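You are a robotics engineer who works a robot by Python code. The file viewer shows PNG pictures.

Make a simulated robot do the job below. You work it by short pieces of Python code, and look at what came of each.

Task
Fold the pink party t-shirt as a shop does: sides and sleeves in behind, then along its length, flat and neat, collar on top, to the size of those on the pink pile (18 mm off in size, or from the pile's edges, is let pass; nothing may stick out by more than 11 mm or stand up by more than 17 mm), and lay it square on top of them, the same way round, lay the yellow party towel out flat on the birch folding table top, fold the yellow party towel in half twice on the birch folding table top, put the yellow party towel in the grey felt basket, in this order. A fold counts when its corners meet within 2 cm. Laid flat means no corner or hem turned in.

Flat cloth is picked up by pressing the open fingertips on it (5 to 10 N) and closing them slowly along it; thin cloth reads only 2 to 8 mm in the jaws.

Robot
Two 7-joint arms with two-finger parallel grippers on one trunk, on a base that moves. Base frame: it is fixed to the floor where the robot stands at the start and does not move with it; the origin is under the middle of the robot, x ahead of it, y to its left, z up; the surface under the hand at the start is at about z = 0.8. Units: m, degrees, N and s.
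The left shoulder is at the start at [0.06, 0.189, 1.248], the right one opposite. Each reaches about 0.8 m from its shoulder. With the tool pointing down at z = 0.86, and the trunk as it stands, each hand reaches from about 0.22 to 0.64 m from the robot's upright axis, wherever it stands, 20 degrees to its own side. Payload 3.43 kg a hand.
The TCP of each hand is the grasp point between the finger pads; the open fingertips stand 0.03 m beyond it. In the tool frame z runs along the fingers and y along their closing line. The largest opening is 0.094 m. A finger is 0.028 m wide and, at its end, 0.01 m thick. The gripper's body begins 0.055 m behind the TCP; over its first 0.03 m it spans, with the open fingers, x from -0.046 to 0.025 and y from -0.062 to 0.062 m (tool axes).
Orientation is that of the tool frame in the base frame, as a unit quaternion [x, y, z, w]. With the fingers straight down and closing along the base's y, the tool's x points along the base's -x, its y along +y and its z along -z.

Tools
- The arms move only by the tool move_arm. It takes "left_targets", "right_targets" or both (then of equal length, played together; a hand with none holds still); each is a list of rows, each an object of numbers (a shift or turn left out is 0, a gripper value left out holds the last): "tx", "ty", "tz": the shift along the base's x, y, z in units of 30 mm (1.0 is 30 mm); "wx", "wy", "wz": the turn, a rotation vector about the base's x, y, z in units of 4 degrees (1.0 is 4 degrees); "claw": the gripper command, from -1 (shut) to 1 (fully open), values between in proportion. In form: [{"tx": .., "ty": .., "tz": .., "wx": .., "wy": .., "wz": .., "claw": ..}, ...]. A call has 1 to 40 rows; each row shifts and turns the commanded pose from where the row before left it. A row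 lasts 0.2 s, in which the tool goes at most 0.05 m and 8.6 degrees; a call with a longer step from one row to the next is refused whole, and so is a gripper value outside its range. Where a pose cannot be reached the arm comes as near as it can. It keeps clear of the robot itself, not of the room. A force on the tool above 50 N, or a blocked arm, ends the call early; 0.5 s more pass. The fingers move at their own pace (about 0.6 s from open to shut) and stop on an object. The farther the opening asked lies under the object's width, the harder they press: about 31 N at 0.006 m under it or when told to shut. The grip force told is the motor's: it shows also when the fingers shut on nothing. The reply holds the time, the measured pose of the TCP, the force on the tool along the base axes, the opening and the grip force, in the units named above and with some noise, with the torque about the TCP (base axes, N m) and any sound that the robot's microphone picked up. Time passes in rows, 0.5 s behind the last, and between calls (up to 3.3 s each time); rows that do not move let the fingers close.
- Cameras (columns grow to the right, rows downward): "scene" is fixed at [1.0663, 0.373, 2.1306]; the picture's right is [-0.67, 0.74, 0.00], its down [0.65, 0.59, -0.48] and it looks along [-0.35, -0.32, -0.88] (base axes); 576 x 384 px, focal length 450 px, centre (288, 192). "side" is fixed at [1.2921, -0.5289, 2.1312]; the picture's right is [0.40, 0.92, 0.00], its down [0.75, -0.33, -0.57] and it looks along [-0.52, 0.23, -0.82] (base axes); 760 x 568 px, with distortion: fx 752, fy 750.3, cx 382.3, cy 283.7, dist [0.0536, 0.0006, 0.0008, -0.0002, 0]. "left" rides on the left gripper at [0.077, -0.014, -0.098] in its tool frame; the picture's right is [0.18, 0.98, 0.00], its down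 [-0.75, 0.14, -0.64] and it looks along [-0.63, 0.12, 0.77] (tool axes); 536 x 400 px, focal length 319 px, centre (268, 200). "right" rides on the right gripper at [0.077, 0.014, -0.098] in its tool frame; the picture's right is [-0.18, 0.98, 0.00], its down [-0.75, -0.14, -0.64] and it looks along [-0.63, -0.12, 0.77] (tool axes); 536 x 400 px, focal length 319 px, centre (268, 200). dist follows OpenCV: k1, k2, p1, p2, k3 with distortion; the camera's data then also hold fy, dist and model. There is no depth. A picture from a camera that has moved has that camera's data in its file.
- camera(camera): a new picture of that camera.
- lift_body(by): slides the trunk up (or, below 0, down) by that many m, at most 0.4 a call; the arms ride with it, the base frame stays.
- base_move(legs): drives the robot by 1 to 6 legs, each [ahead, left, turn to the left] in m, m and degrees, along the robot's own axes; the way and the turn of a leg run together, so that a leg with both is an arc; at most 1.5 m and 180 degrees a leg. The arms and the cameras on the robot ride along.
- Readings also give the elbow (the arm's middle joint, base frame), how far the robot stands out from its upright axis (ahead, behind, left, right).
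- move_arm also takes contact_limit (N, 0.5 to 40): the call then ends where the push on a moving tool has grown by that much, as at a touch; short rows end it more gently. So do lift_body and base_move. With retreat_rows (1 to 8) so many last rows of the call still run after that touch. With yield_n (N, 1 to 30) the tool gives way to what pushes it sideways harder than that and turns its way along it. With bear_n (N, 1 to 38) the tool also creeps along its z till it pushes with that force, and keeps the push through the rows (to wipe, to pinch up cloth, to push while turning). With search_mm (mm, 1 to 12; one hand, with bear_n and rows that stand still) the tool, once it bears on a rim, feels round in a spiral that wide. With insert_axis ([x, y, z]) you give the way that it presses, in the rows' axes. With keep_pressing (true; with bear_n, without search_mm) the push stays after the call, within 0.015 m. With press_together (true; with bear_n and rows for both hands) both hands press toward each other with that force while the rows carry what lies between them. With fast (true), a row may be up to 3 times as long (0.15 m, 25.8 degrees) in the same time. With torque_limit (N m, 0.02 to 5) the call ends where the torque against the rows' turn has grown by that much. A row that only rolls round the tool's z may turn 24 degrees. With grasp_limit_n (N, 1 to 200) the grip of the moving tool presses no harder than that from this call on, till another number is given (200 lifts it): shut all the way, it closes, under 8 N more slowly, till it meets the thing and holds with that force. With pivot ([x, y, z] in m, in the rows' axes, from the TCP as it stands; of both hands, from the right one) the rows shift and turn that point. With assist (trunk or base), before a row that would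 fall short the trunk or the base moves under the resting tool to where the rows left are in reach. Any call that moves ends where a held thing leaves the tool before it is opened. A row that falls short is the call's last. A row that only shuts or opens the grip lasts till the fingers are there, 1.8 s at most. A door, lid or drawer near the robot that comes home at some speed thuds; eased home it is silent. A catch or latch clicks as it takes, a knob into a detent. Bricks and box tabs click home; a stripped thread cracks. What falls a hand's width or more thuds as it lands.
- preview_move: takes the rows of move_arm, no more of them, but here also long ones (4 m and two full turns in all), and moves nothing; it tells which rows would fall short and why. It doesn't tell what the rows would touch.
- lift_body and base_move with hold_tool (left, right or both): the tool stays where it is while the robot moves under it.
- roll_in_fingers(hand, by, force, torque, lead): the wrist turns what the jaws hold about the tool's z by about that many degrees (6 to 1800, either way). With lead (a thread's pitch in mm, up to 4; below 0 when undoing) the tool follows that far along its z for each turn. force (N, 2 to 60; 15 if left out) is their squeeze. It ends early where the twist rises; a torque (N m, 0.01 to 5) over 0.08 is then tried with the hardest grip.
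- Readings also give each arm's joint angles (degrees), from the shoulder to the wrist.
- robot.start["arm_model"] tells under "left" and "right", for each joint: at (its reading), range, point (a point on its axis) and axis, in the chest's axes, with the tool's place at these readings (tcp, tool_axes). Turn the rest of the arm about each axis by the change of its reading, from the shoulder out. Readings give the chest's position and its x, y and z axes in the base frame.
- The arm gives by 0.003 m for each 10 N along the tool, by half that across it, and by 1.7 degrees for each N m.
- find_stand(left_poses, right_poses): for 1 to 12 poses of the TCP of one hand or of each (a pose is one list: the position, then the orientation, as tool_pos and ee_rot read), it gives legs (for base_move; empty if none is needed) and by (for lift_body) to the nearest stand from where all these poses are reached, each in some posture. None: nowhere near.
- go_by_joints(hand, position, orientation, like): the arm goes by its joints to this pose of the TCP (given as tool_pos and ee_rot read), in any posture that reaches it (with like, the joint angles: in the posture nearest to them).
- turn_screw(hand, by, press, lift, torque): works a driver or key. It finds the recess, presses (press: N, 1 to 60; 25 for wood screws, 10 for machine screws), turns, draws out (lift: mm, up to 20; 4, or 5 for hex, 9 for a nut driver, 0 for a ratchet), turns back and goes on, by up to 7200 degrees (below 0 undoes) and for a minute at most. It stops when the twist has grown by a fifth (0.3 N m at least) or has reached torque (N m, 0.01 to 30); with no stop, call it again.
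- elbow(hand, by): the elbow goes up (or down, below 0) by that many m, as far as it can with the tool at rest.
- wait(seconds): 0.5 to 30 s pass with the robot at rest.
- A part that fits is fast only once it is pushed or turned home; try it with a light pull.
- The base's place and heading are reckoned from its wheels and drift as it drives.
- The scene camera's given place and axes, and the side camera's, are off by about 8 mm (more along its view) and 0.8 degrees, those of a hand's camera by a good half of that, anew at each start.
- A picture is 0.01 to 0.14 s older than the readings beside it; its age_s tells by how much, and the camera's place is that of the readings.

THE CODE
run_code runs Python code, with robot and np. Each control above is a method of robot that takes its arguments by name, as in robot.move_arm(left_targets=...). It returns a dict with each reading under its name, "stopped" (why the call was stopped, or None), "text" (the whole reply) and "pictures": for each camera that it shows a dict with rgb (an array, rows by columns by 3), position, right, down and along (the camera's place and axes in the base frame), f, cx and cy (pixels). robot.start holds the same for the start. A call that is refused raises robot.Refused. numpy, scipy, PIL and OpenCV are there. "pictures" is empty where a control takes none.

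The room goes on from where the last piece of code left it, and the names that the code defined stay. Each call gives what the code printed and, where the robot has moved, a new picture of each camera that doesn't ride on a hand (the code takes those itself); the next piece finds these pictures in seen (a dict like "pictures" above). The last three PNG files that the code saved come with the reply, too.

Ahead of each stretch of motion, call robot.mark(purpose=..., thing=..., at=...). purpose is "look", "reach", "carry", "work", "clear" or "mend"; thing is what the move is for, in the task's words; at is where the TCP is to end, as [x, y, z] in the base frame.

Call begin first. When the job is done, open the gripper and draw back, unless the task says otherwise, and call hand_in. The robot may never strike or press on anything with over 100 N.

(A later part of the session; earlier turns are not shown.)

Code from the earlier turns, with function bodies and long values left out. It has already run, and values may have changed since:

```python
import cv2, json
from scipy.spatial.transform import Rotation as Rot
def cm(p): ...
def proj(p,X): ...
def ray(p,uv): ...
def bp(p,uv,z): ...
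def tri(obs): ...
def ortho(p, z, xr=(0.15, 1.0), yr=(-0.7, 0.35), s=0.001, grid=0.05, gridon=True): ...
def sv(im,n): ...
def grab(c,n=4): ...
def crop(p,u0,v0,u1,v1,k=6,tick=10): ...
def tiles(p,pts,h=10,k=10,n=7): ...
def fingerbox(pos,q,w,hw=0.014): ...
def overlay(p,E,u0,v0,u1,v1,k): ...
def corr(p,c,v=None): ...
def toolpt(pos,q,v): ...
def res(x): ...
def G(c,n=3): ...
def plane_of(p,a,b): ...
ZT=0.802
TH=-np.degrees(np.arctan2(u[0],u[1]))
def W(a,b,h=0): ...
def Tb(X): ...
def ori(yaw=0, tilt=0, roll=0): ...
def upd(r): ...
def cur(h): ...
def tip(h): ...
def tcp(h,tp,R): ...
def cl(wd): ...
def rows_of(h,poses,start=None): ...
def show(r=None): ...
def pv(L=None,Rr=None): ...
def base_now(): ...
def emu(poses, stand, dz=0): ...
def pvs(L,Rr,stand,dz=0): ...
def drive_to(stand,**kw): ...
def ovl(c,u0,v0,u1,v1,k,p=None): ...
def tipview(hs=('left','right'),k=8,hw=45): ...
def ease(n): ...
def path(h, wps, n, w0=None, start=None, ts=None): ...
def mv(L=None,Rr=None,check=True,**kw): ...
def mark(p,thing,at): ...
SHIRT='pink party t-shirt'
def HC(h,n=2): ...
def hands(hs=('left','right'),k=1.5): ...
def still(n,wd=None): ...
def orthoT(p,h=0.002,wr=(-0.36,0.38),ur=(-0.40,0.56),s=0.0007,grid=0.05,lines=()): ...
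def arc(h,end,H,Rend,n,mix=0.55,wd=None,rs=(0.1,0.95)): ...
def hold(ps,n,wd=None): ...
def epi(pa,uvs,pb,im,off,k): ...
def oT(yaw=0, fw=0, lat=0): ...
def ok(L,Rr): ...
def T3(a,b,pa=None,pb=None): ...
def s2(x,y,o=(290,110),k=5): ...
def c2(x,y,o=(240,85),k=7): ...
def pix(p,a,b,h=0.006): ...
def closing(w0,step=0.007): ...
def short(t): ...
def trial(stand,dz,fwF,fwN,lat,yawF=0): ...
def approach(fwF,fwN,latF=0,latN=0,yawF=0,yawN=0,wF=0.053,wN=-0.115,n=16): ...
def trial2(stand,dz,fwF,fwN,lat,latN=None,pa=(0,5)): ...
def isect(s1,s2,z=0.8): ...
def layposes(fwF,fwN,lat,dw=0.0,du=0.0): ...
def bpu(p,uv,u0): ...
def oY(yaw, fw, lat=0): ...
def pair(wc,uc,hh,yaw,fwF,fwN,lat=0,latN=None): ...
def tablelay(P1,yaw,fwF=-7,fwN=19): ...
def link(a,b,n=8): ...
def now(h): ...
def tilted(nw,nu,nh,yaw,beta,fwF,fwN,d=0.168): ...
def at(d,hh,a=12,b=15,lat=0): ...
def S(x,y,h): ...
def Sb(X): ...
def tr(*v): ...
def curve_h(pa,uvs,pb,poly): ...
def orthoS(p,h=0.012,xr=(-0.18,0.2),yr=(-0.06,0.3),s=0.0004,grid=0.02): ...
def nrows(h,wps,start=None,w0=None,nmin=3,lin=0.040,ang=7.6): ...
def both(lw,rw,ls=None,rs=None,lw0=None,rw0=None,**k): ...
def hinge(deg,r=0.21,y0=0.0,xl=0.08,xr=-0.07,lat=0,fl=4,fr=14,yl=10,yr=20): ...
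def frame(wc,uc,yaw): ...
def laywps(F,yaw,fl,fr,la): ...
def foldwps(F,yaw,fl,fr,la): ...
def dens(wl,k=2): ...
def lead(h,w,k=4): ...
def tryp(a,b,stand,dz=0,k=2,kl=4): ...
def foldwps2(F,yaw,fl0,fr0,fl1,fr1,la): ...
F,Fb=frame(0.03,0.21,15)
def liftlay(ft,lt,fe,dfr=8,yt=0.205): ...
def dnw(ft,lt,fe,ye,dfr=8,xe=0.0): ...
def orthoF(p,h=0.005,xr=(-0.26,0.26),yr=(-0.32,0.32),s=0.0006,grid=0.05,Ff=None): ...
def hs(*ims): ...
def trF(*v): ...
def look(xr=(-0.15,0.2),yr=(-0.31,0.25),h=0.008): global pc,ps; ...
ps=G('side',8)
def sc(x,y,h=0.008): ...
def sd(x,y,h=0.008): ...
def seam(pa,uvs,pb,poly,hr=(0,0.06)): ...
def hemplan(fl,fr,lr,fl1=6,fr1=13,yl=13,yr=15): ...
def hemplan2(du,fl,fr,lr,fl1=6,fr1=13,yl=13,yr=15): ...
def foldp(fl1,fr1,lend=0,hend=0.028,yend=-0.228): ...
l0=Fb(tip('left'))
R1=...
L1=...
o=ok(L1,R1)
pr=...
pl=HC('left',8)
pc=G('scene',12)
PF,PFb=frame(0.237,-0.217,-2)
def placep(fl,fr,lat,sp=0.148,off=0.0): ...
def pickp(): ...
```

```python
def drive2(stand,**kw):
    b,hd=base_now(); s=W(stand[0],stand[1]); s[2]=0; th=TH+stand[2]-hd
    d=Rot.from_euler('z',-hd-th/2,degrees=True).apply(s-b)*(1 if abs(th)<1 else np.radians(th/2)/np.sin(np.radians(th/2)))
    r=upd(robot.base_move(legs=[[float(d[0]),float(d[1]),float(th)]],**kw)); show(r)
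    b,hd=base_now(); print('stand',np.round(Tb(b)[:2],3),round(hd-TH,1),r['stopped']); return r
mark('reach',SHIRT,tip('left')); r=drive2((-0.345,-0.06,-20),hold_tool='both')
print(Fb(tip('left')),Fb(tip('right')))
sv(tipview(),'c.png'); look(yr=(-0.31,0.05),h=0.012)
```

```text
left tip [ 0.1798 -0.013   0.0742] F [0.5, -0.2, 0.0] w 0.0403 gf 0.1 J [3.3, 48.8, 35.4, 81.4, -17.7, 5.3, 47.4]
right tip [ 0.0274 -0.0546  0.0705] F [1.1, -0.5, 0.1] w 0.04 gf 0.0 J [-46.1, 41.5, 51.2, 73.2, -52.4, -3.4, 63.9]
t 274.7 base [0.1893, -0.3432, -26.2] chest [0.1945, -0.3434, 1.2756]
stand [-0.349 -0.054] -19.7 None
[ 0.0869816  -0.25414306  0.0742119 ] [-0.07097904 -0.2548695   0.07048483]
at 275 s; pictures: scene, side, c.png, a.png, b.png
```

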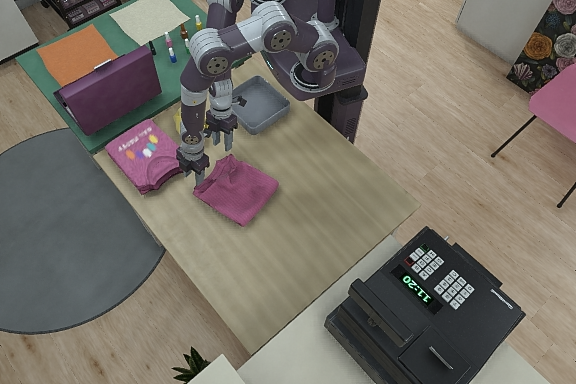

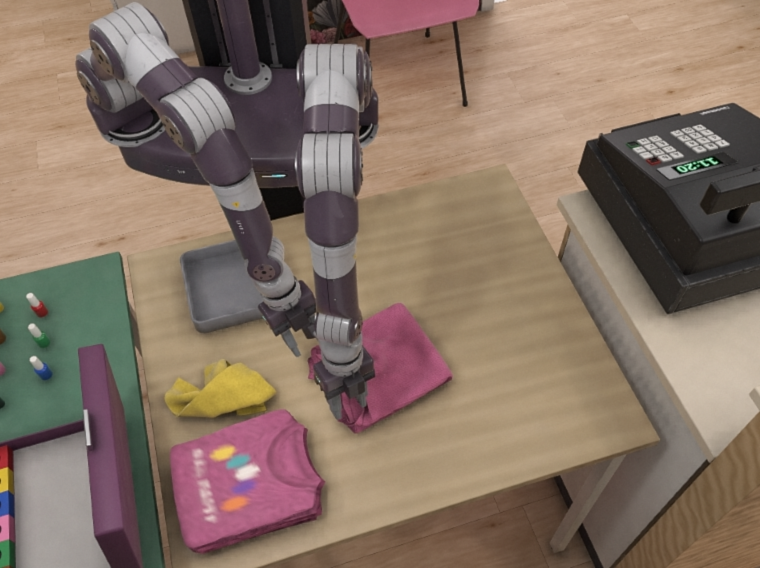

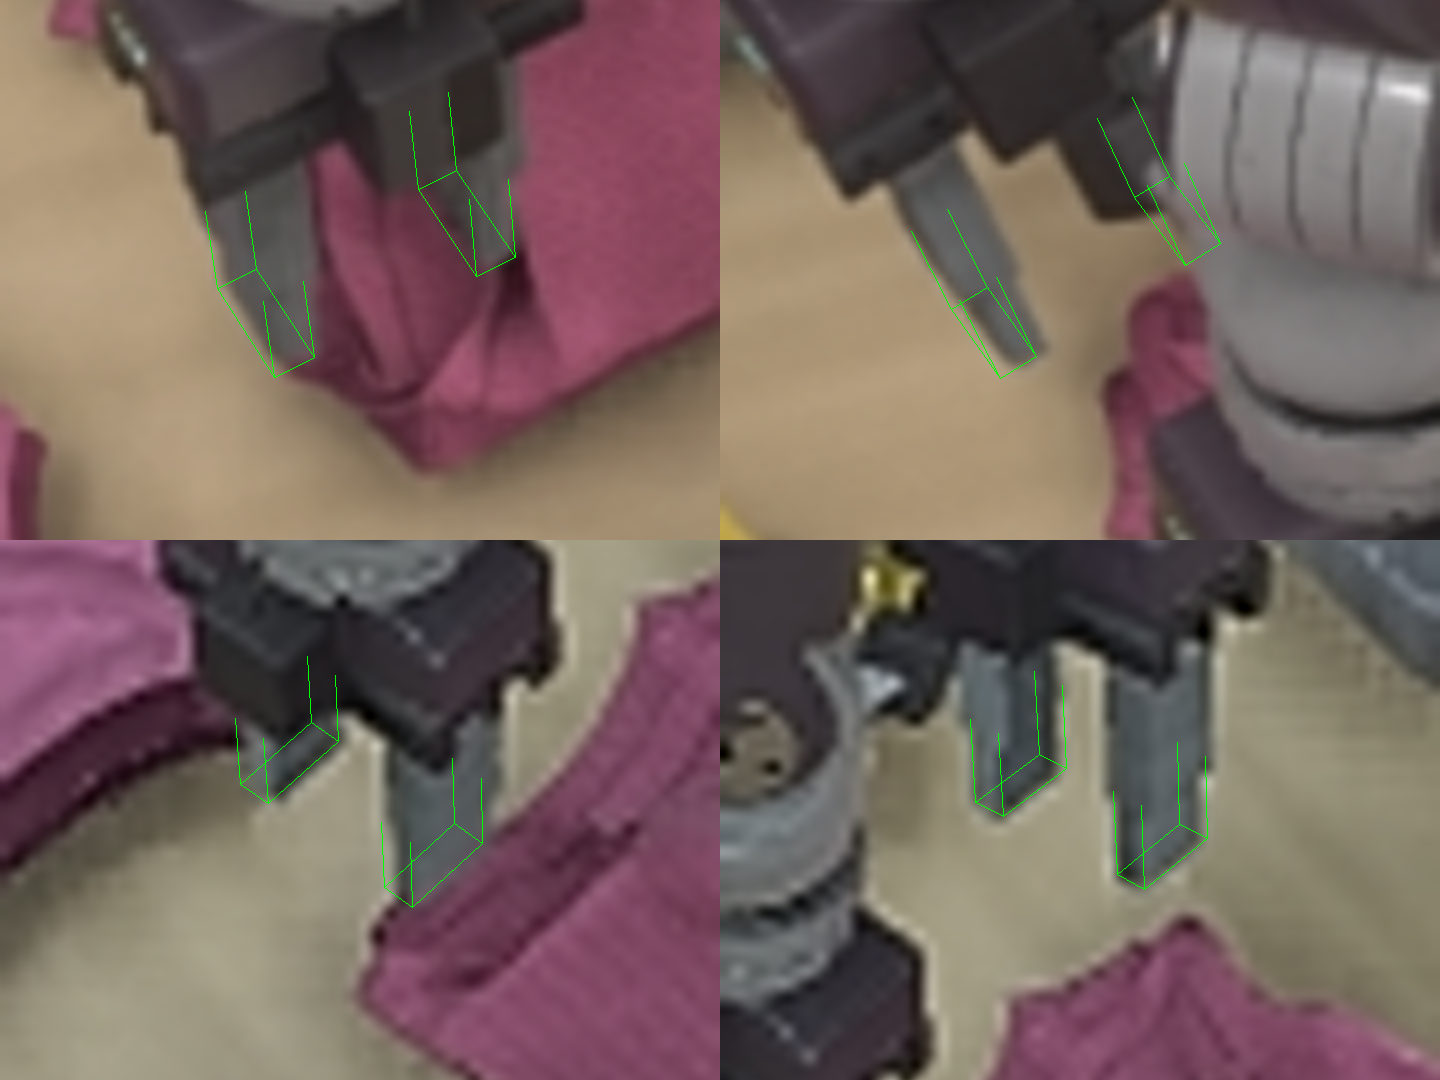

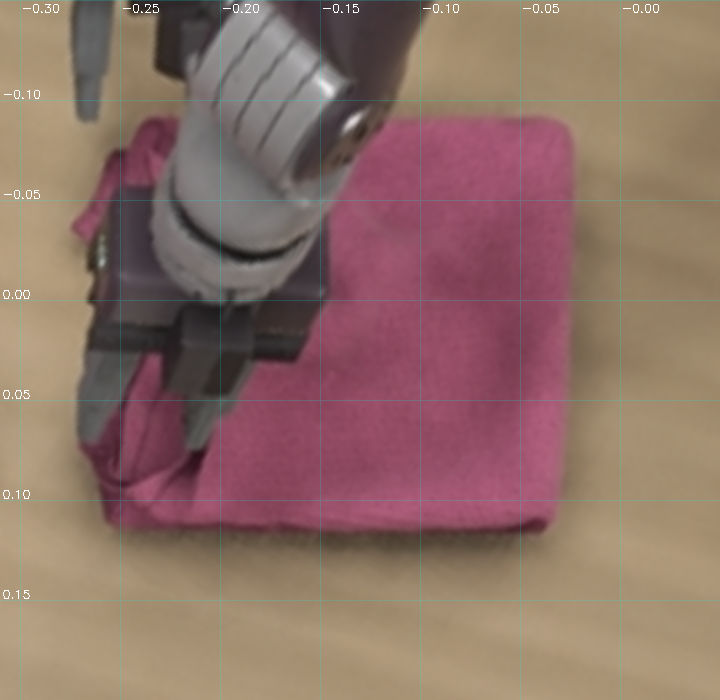

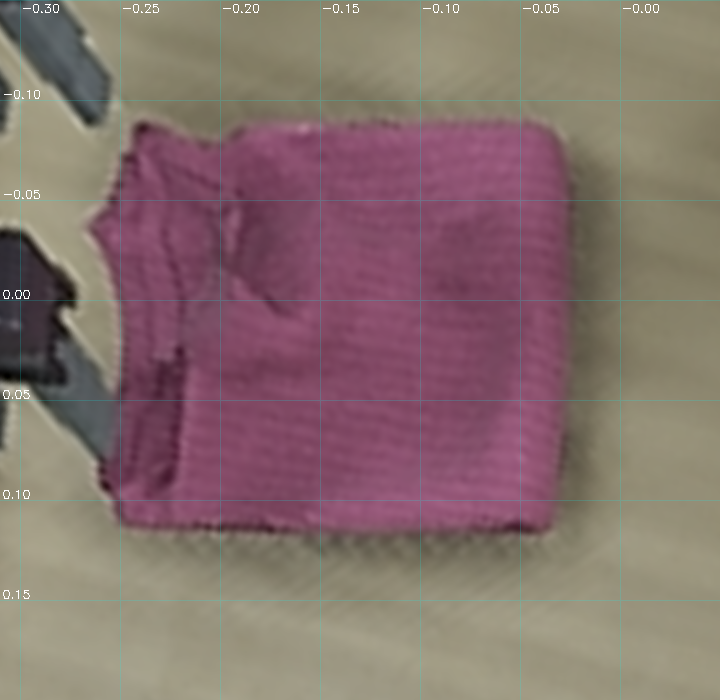

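```python
Rl=oY(13,2,-12); Rr_=oY(15,12,-12)
lw=[(F(0.083,-0.222,0.05),oY(13,3,-9),0.046),(F(0.083,-0.224,0.022),Rl,0.046)]
rw=[(F(-0.06,-0.208,0.05),oY(15,12,-9),0.046),(F(-0.06,-0.204,0.016),Rr_,0.046)]
L1,R1=both(lw,rw,lin=0.02)
L2,R2=both([(F(0.085,-0.258,0.019),Rl,None)],[(F(-0.063,-0.25,0.012),Rr_,None)],L1[-1],R1[-1],nmin=7)
o=ok(L1+L2,R1+R2); print(short(o[1]))
if o[0]:
    mark('work',SHIRT,L2[-1][0]); r=mv(L1+L2,R1+R2); look(yr=(-0.33,0.03),h=0.012)
    pl=HC('left',3); pr=HC('right',2)
    sv(np.vstack([cv2.resize(pl['rgb'],None,fx=1.6,fy=1.6,interpolation=cv2.INTER_CUBIC),cv2.resize(pr['rgb'],None,fx=1.6,fy=1.6,interpolation=cv2.INTER_CUBIC)]),'c.png')
```

```text
every row is in reach
left tip [ 0.1837 -0.0129  0.019 ] F [0.1, -0.1, 0.5] w 0.0445 gf 0.4 J [9.0, 74.8, 4.0, 92.3, -98.2, -8.7, 123.2]
right tip [ 0.0341 -0.0474  0.0124] F [0.5, 0.3, 2.3] w 0.0461 gf 0.1 J [-56.2, 59.5, 44.3, 57.2, -53.1, 19.3, 71.6]
t 278.0 base [0.1893, -0.3431, -26.2] chest [0.1948, -0.3432, 1.2754]
at 278 s; pictures: scene, side, a.png, b.png, c.png
```

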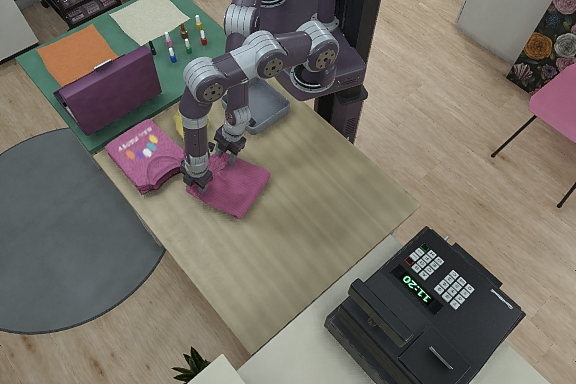

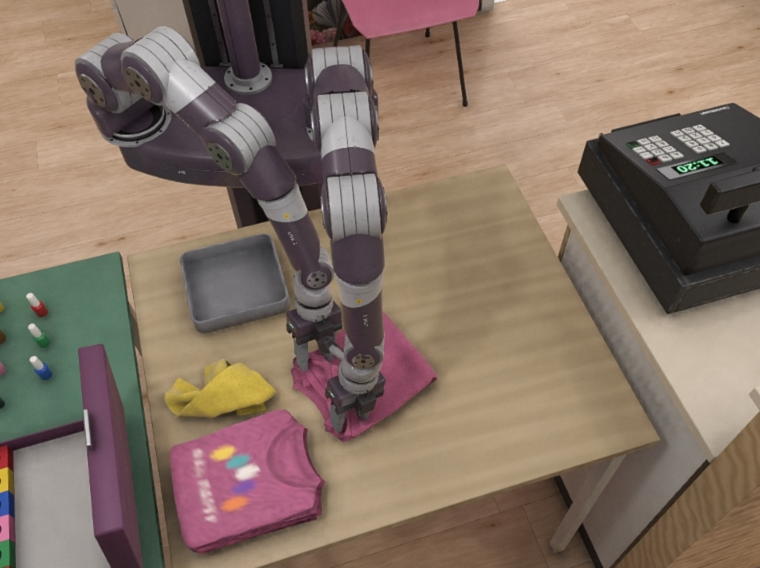

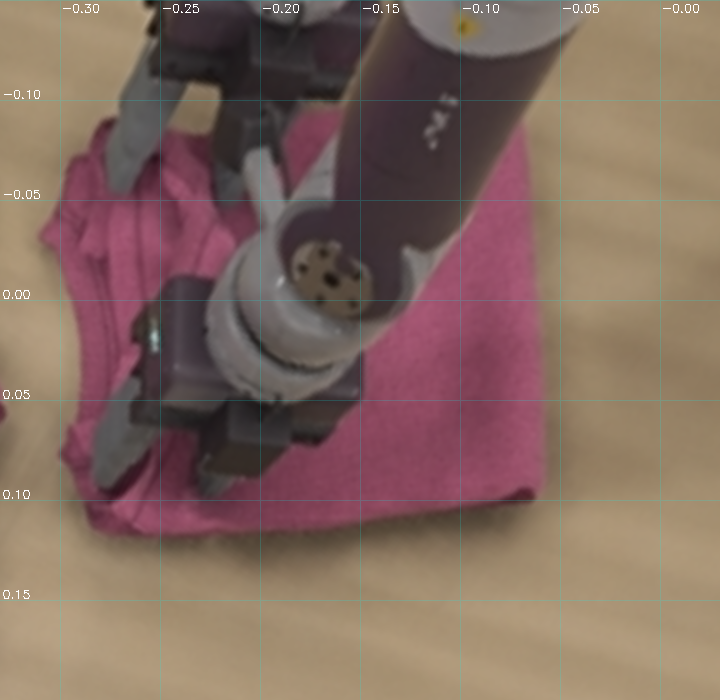

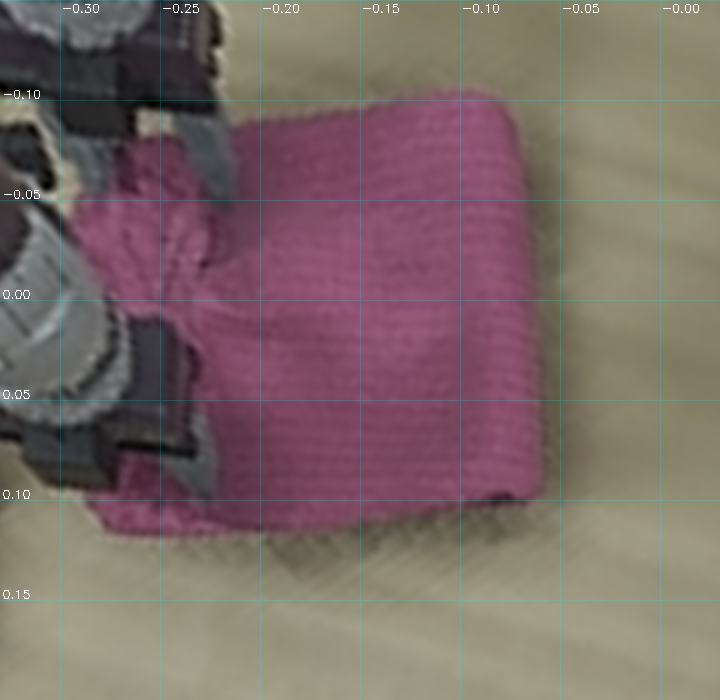

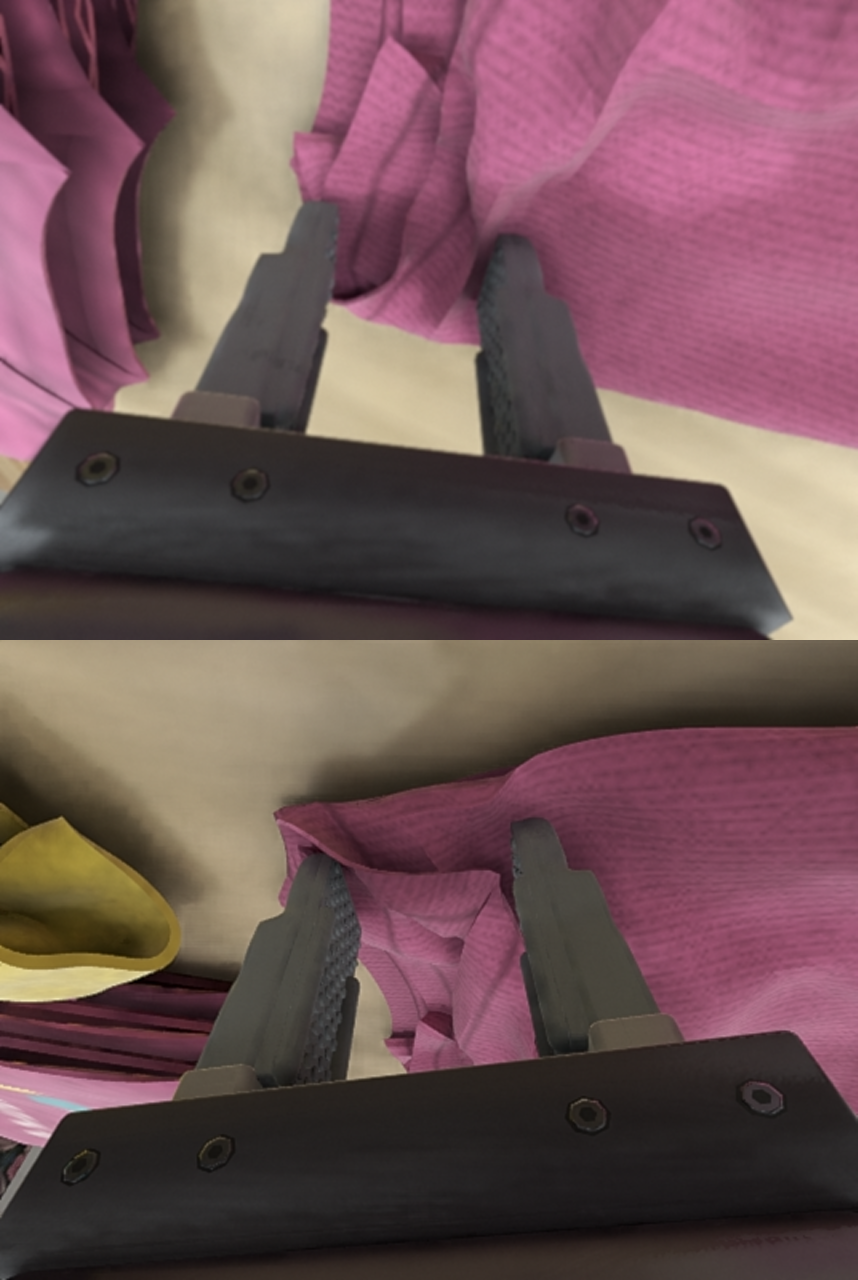

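```python
sv(crop(pr,150,70,400,280,4),'a.png'); ps=G('side',10); sv(crop(ps,285,330,385,445,9,tick=5),'b.png')
for h in (0.01,0.015,0.02,0.025,0.03):
    X=bp(pr,(311,146),ZT+h)[0]; print(h,np.round(Fb(X),3),proj(ps,X)[0].round(1),proj(pc,X)[0].round(1))
pc=G('scene',12); sv(crop(pc,183,143,253,213,14,tick=5),'c.png'); print(Fb(tip('right')),Fb(tip('left')))
```

```text
0.01 [-0.062 -0.231  0.01 ] [321.5 358.5] [229.  160.8]
0.015 [-0.067 -0.23   0.015] [320.5 355.3] [229.8 159.1]
0.02 [-0.072 -0.229  0.02 ] [319.5 352. ] [230.7 157.5]
0.025 [-0.077 -0.228  0.025] [318.5 348.8] [231.6 155.9]
0.03 [-0.081 -0.227  0.03 ] [317.4 345.6] [232.5 154.2]
[-0.06260958 -0.2496861   0.01237968] [ 0.09073925 -0.25506964  0.01899988]
at 278 s; pictures: a.png, b.png, c.png
```

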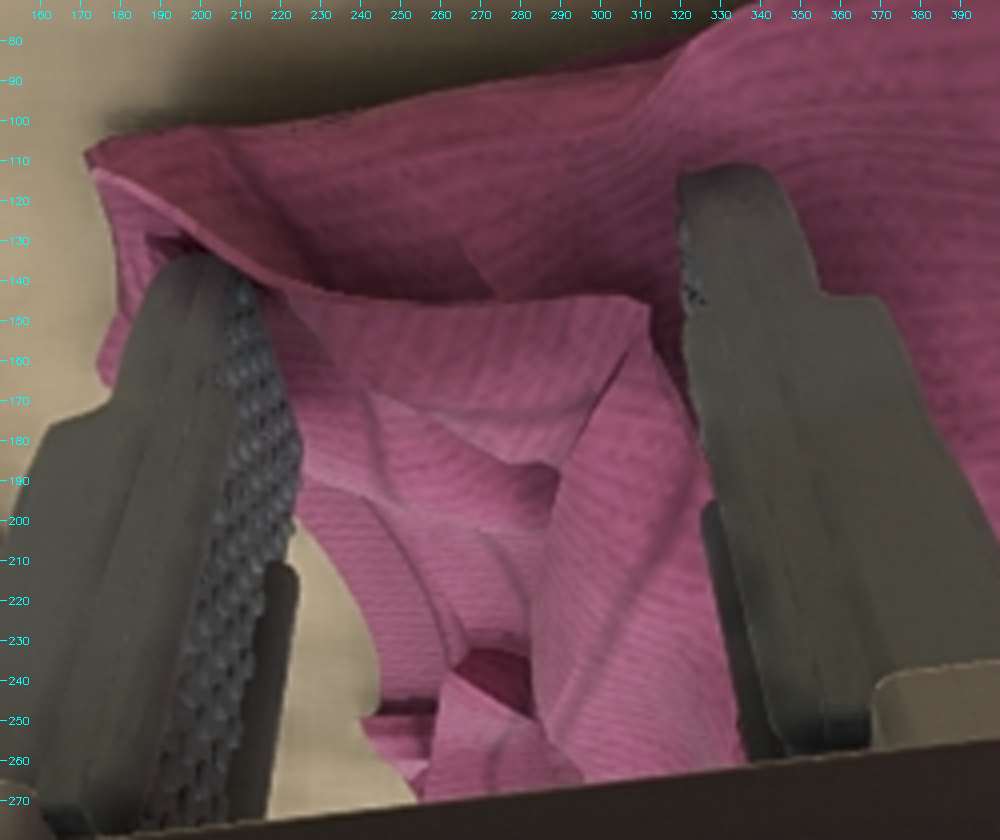

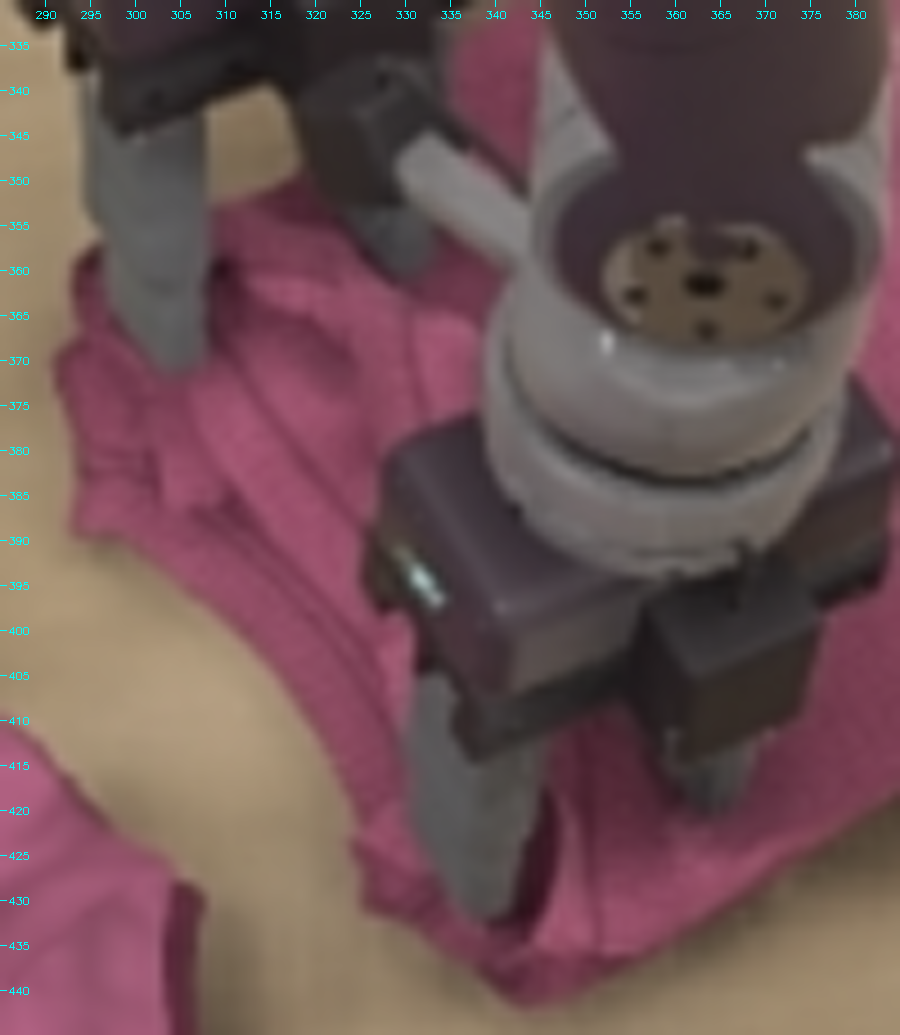

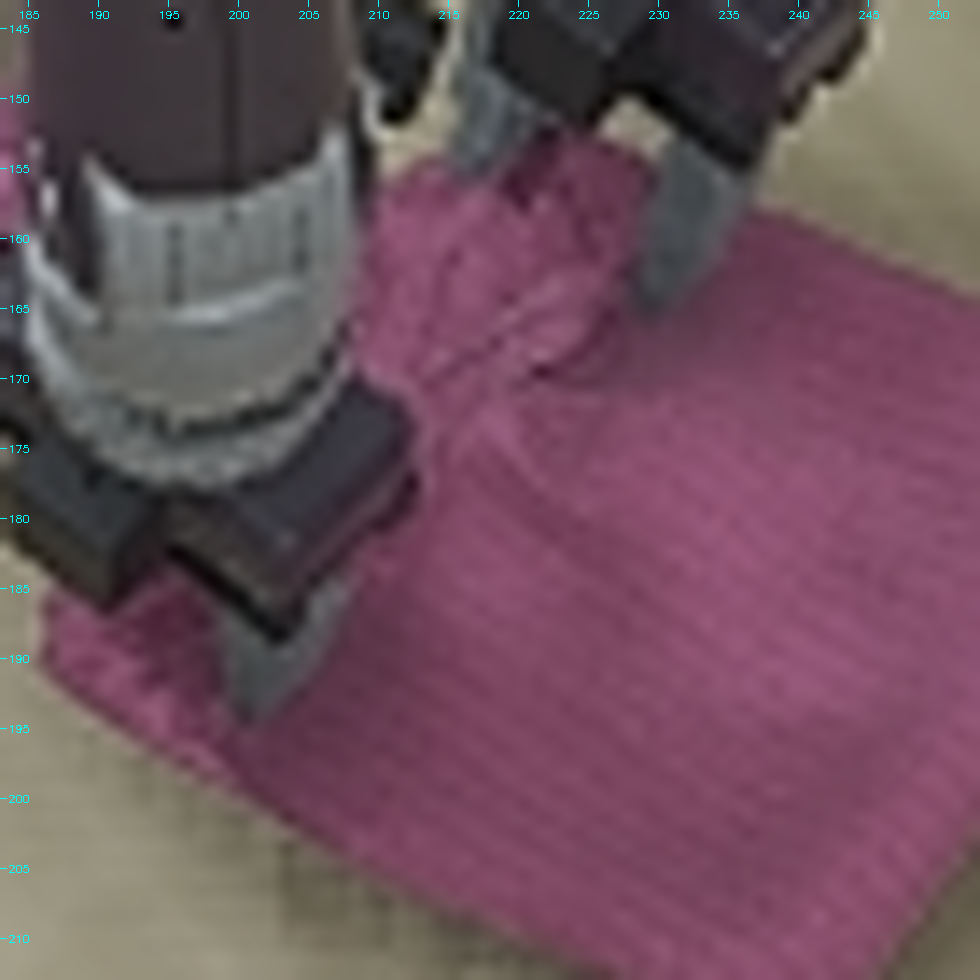

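```python
RR=cur('right')[1]; jx=RR.apply([0,1,0]); jx=jx*np.sign(jx@(F(0,1,0)-F(0,0,0))); print(jx)
ex=F(1,0,0)-F(0,0,0)
ws=[0.046,0.046,0.039,0.032,0.025,0.018,0.012,0.0,0.0]
sh=[0.0,0.0035,0.0035,0.0035,0.0035,0.003,0.0045,0,0]
rows=[]
for i,(w_,s) in enumerate(zip(ws,sh)):
    d=jx*s+(np.array([0,0,0.004])+0.004*ex if i==0 else 0)
    rows.append(dict(tx=float(d[0]/0.03),ty=float(d[1]/0.03),tz=float(d[2]/0.03),claw=cl(w_)))
mark('mend',SHIRT,tip('right')+jx*0.0215)
r=upd(robot.move_arm(right_targets=rows)); show(r); print(Fb(tip('right')))
pr=HC('right',2); sv(crop(pr,130,50,400,280,4),'a.png'); ps=G('side',6); sv(crop(ps,285,330,385,445,9,tick=5),'b.png')
```

```text
[-0.12290827  0.97131621 -0.20356419]
left tip [ 0.1838 -0.0128  0.0188] F [-0.1, 0.0, 0.6] w 0.0445 gf 0.3 J [9.1, 74.8, 4.1, 92.2, -98.2, -8.7, 123.1]
right tip [ 0.032  -0.0282  0.011 ] F [1.1, 0.1, 0.7] w 0.0042 gf 11.7 J [-58.7, 61.5, 42.3, 55.9, -50.7, 20.8, 71.6]
t 285.5 base [0.1893, -0.3431, -26.2] chest [0.195, -0.3433, 1.2754]
[-0.05968416 -0.23056201  0.01103326]
at 286 s; pictures: scene, side, a.png, b.png
```

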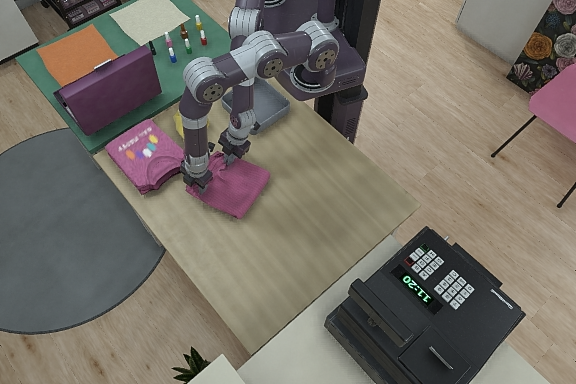

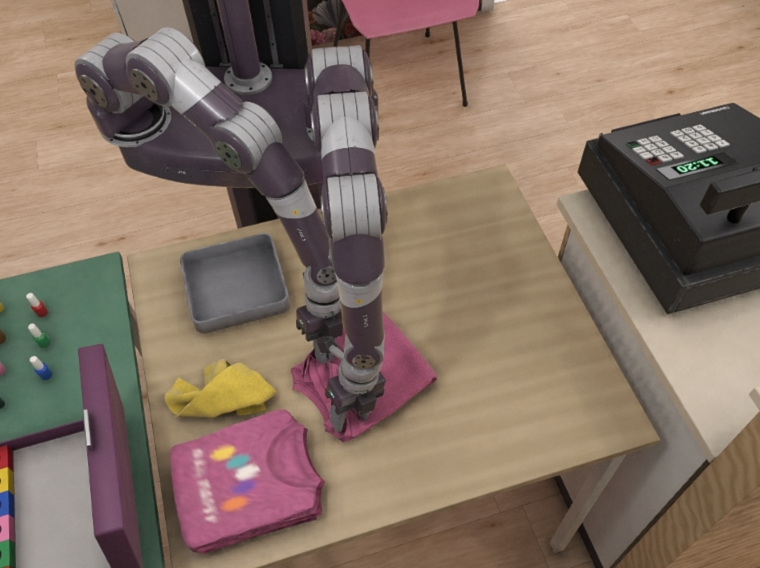

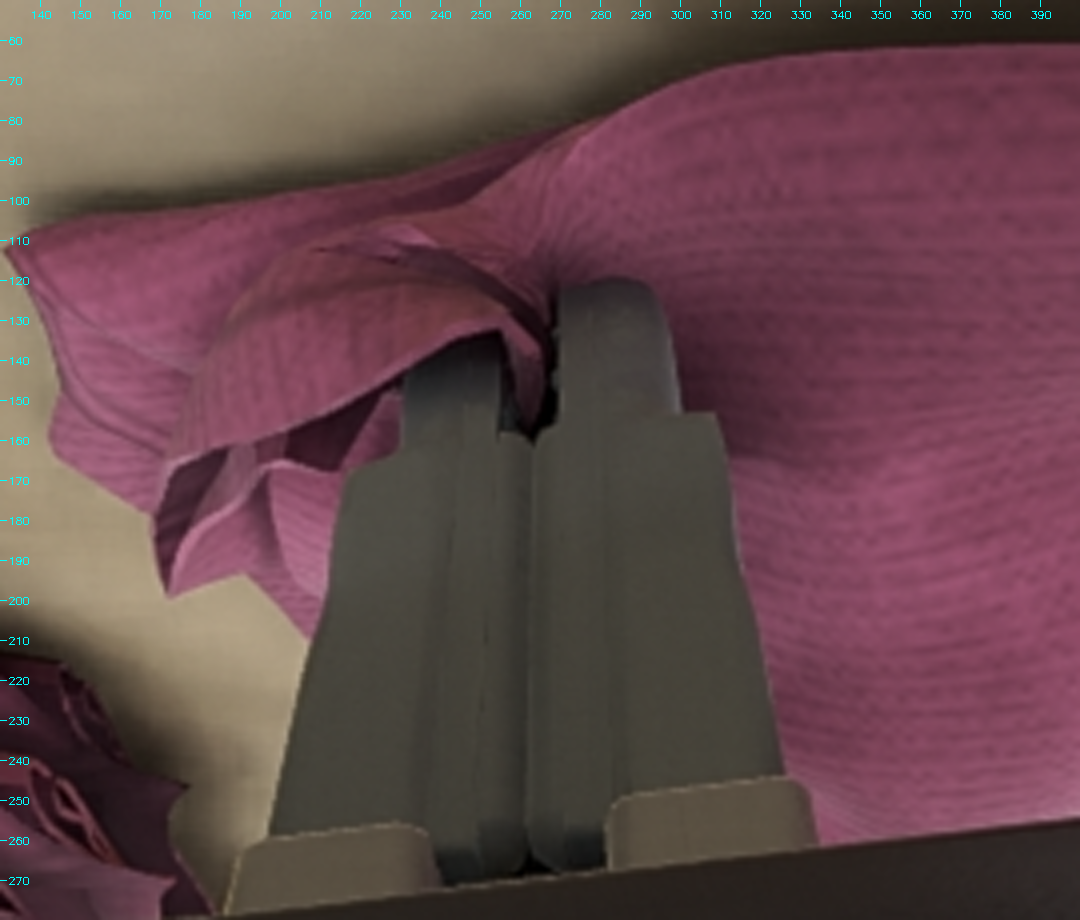

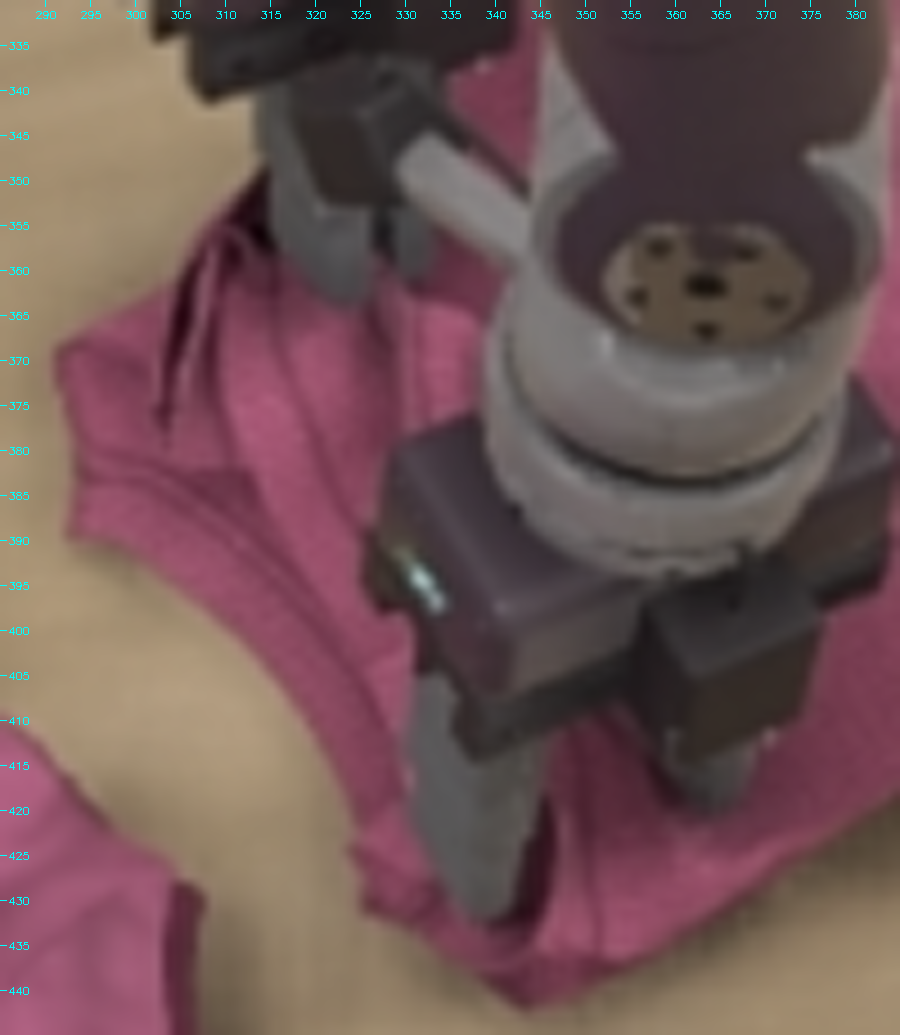

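```python
rw=[(F(-0.06,-0.24,0.022),oY(15,12,-9),0.0),(F(-0.063,-0.268,0.022),oY(16,12,-2),0.0),(F(-0.064,-0.282,0.012),oY(17,12,4),0.0)]
Rr=path('right',rw,7,w0=0.0)
mark('mend',SHIRT,Rr[-1][0]); r=mv(None,Rr); look(yr=(-0.35,0.0),h=0.012)
pl=HC('left',3); pr=HC('right',2)
sv(np.vstack([cv2.resize(pl['rgb'],None,fx=1.6,fy=1.6,interpolation=cv2.INTER_CUBIC),cv2.resize(pr['rgb'],None,fx=1.6,fy=1.6,interpolation=cv2.INTER_CUBIC)]),'c.png')
```

```text
left tip [ 0.1841 -0.0128  0.0188] F [-0.2, -0.4, 0.3] w 0.0445 gf 0.1 J [9.1, 74.7, 4.1, 92.2, -98.0, -8.8, 122.9]
right tip [ 0.0416 -0.0788  0.0125] F [1.0, -0.3, 0.6] w 0.0042 gf 11.4 J [-42.3, 62.6, 30.7, 76.7, -52.1, -3.5, 57.5]
t 287.6 base [0.1893, -0.3431, -26.2] chest [0.1956, -0.3434, 1.2756]
at 288 s; pictures: scene, side, a.png, b.png, c.png
```

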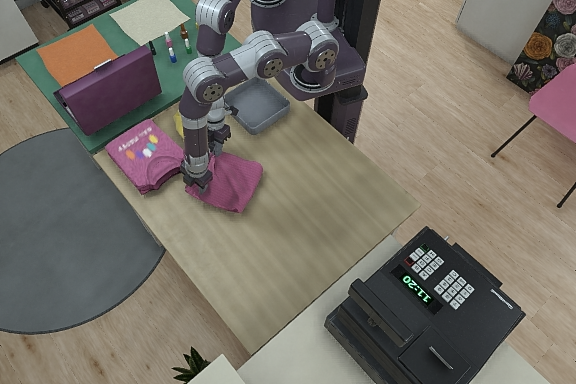

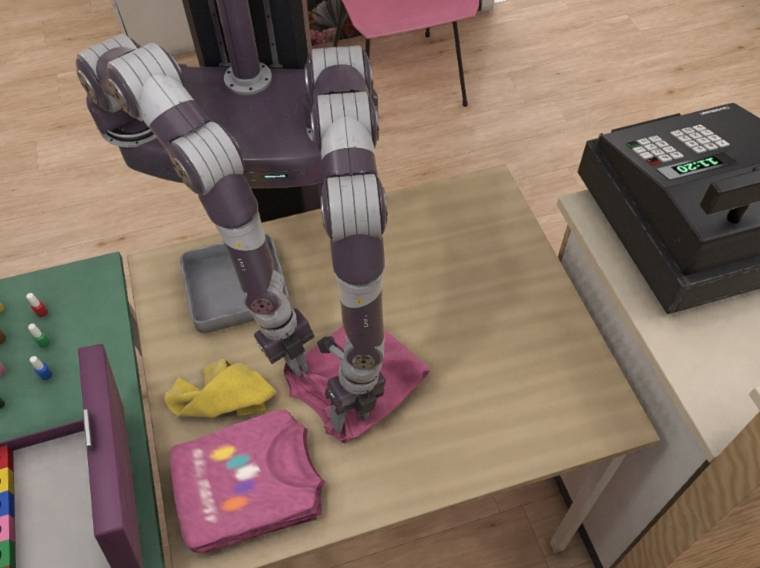

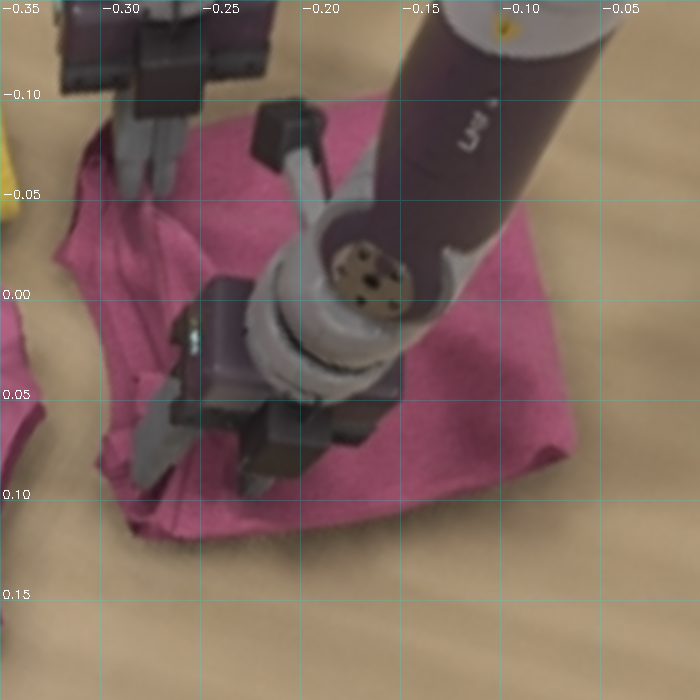

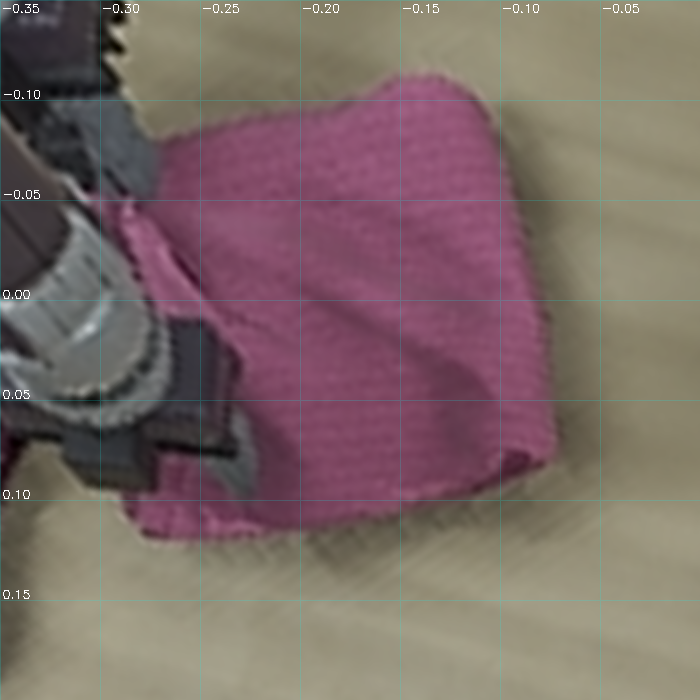

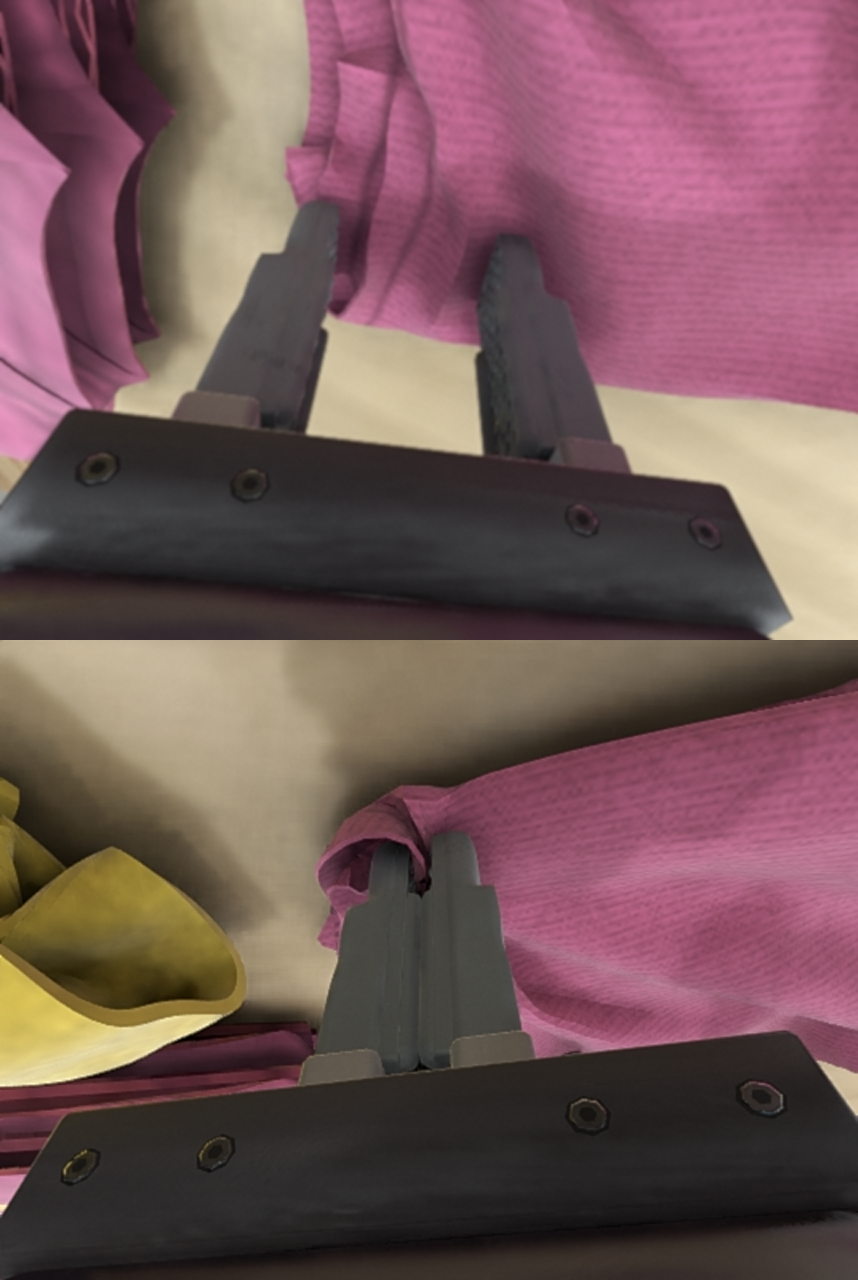

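```python
o_=Tb(F(0.026,-0.312,0)); F2,F2b=frame(o_[0],o_[1],26)
r0=F2b(tip('right')); l0=F2b(tip('left')); print(r0,l0)
RR=oY(21,12,2)
R1=[(F2(r0[0],r0[1]+0.008,0.014),oY(19,12,3),0.0),(F2(r0[0],r0[1]+0.017,0.012),RR,0.0),(F2(r0[0],r0[1]+0.016,0.012),RR,0.012),(F2(r0[0],r0[1]+0.012,0.014),RR,0.022),(F2(r0[0],r0[1]+0.008,0.024),RR,0.028)]
R2=path('right',[(F2(r0[0],r0[1],0.05),oY(24,12,3),0.04),(F2(-0.078,0.012,0.055),oY(26,12,4),0.048)],5,w0=0.028,start=R1[-1])
L2=path('left',[(F2(l0[0],l0[1]-0.003,0.045),oY(17,2,-7),0.046),(F2(0.075,0.012,0.055),oY(25,1,4),0.048)],7)
Rr=R1+R2; L=[(tip('left'),cur('left')[1],None)]*3+L2
o=ok(L,Rr); print(short(o[1]))
def look2(Ff,xr=(-0.15,0.15),yr=(-0.06,0.3),h=0.012):
    global ps,pc,pl,pr
    ps=G('side',4);pc=G('scene',6); sv(hs(orthoF(ps,h,xr=xr,yr=yr,s=0.0005,grid=0.02,Ff=Ff),orthoF(pc,h,xr=xr,yr=yr,s=0.0005,grid=0.02,Ff=Ff)),'a.png')
    pl=HC('left',3); pr=HC('right',2)
    sv(np.vstack([cv2.resize(pl['rgb'],None,fx=1.6,fy=1.6,interpolation=cv2.INTER_CUBIC),cv2.resize(pr['rgb'],None,fx=1.6,fy=1.6,interpolation=cv2.INTER_CUBIC)]),'c.png')
if o[0]:
    mark('mend',SHIRT,Rr[-1][0]); r=mv(L,Rr); look2(F2)
```

```text
[-0.08215807  0.04652233  0.01250401] [0.07480644 0.04343631 0.01881111]
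left hand would fall short: row 7, 8, 9, 10 (row 7: joint 7 at its end (1 is at the shoulder); short by 0.009 m and 5.0 degrees; another posture of the arm reaches the last pose)
at 288 s; pictures: scene, side
```

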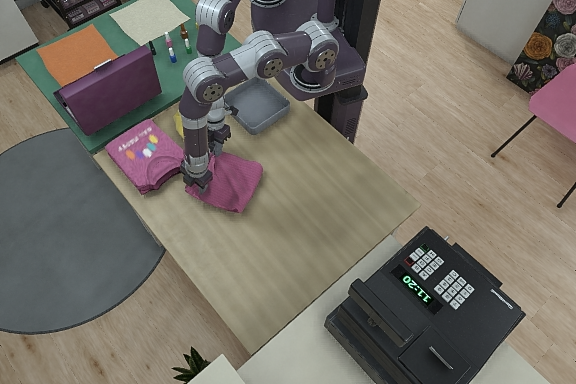

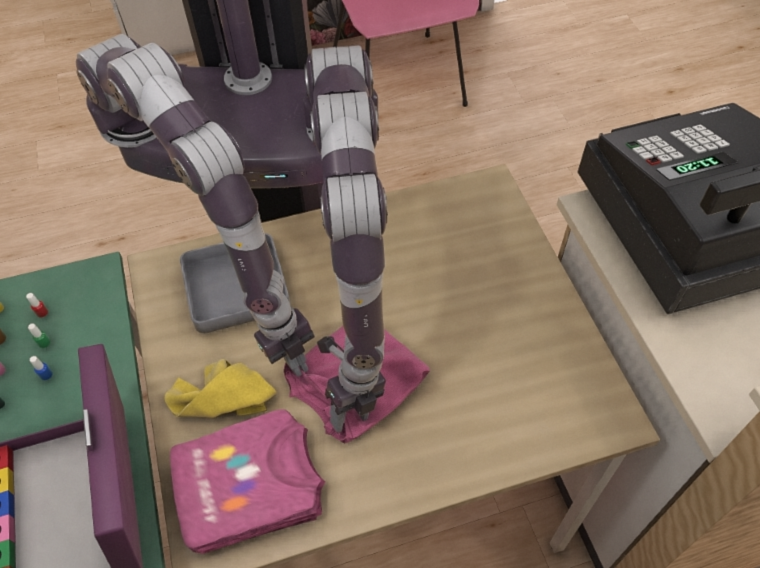

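```python
found=False
for via in [(17,10,-12),(17,12,-6),(15,-8,-14),(15,-10,-8),(15,-6,-20),(17,16,-12)]:
  for fin in [(25,1,4),(25,4,4)]:
    lw=[(F2(l0[0],l0[1]-0.003,0.045),oY(*via),0.046),(F2(0.075,0.018,0.058),oY(22,via[1]*0.8,2),0.048),(F2(0.075,0.012,0.055),oY(*fin),0.048)]
    L2=path('left',lw,10); L=[(tip('left'),cur('left')[1],None)]*2+L2; R_=R1+path('right',[(F2(r0[0],r0[1],0.05),oY(24,14,3),0.04),(F2(-0.078,0.012,0.055),oY(26,13,4),0.048)],7,w0=0.028,start=R1[-1])
    o=ok(L,R_); print(via,fin,short(o[1])[:160])
    if o[0]: found=True;break
  if found: break
```

```text
(17, 10, -12) (25, 1, 4) every row is in reach
at 288 s; pictures: scene, side
```

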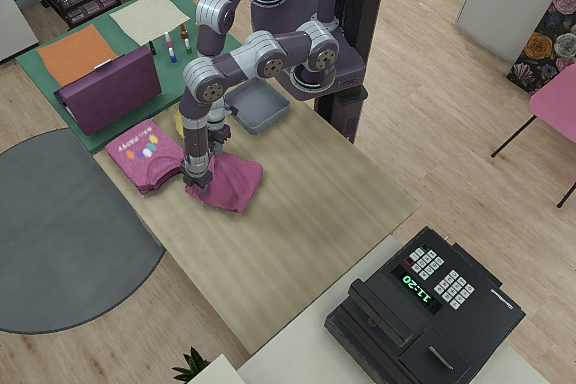

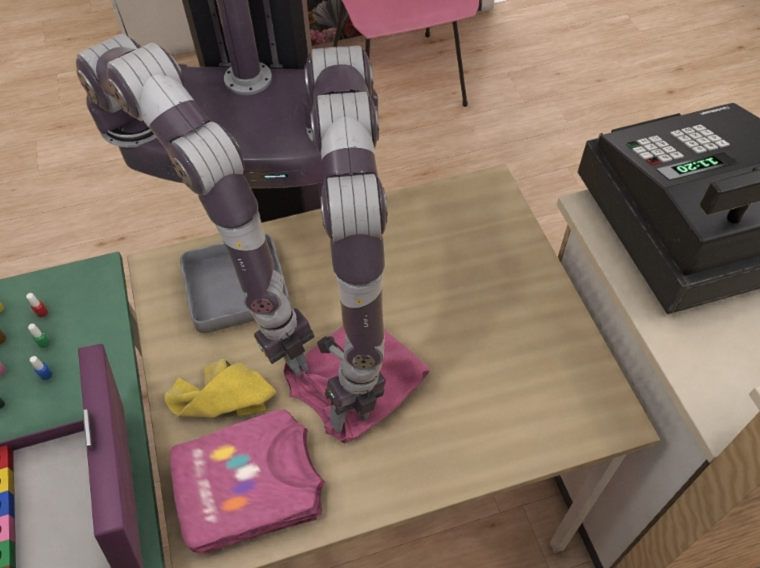

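```python
R_=R1+path('right',[(F2(r0[0],r0[1],0.05),oY(24,18,3),0.04),(F2(-0.078,0.012,0.055),oY(26,13,4),0.048)],9,w0=0.028,start=R1[-1])
L=[(tip('left'),cur('left')[1],None)]*4+L2
o=ok(L,R_); print(short(o[1]))
if o[0]:
    mark('mend',SHIRT,R_[-1][0]); r=mv(L,R_); look2(F2)
```

```text
every row is in reach
left tip [ 0.1965 -0.043   0.0539] F [0.5, -0.4, 0.1] w 0.0475 gf 0.0 J [-0.8, 81.1, -13.2, 89.4, -8.5, 25.1, 53.5]
right tip [ 0.0611 -0.1084  0.0551] F [1.2, -0.7, 0.2] w 0.047 gf 0.1 J [-36.0, 62.4, 16.4, 91.1, -71.0, -6.7, 61.4]
t 291.8 base [0.1893, -0.3431, -26.2] chest [0.1957, -0.3442, 1.2756]
at 292 s; pictures: scene, side, a.png, c.png
```

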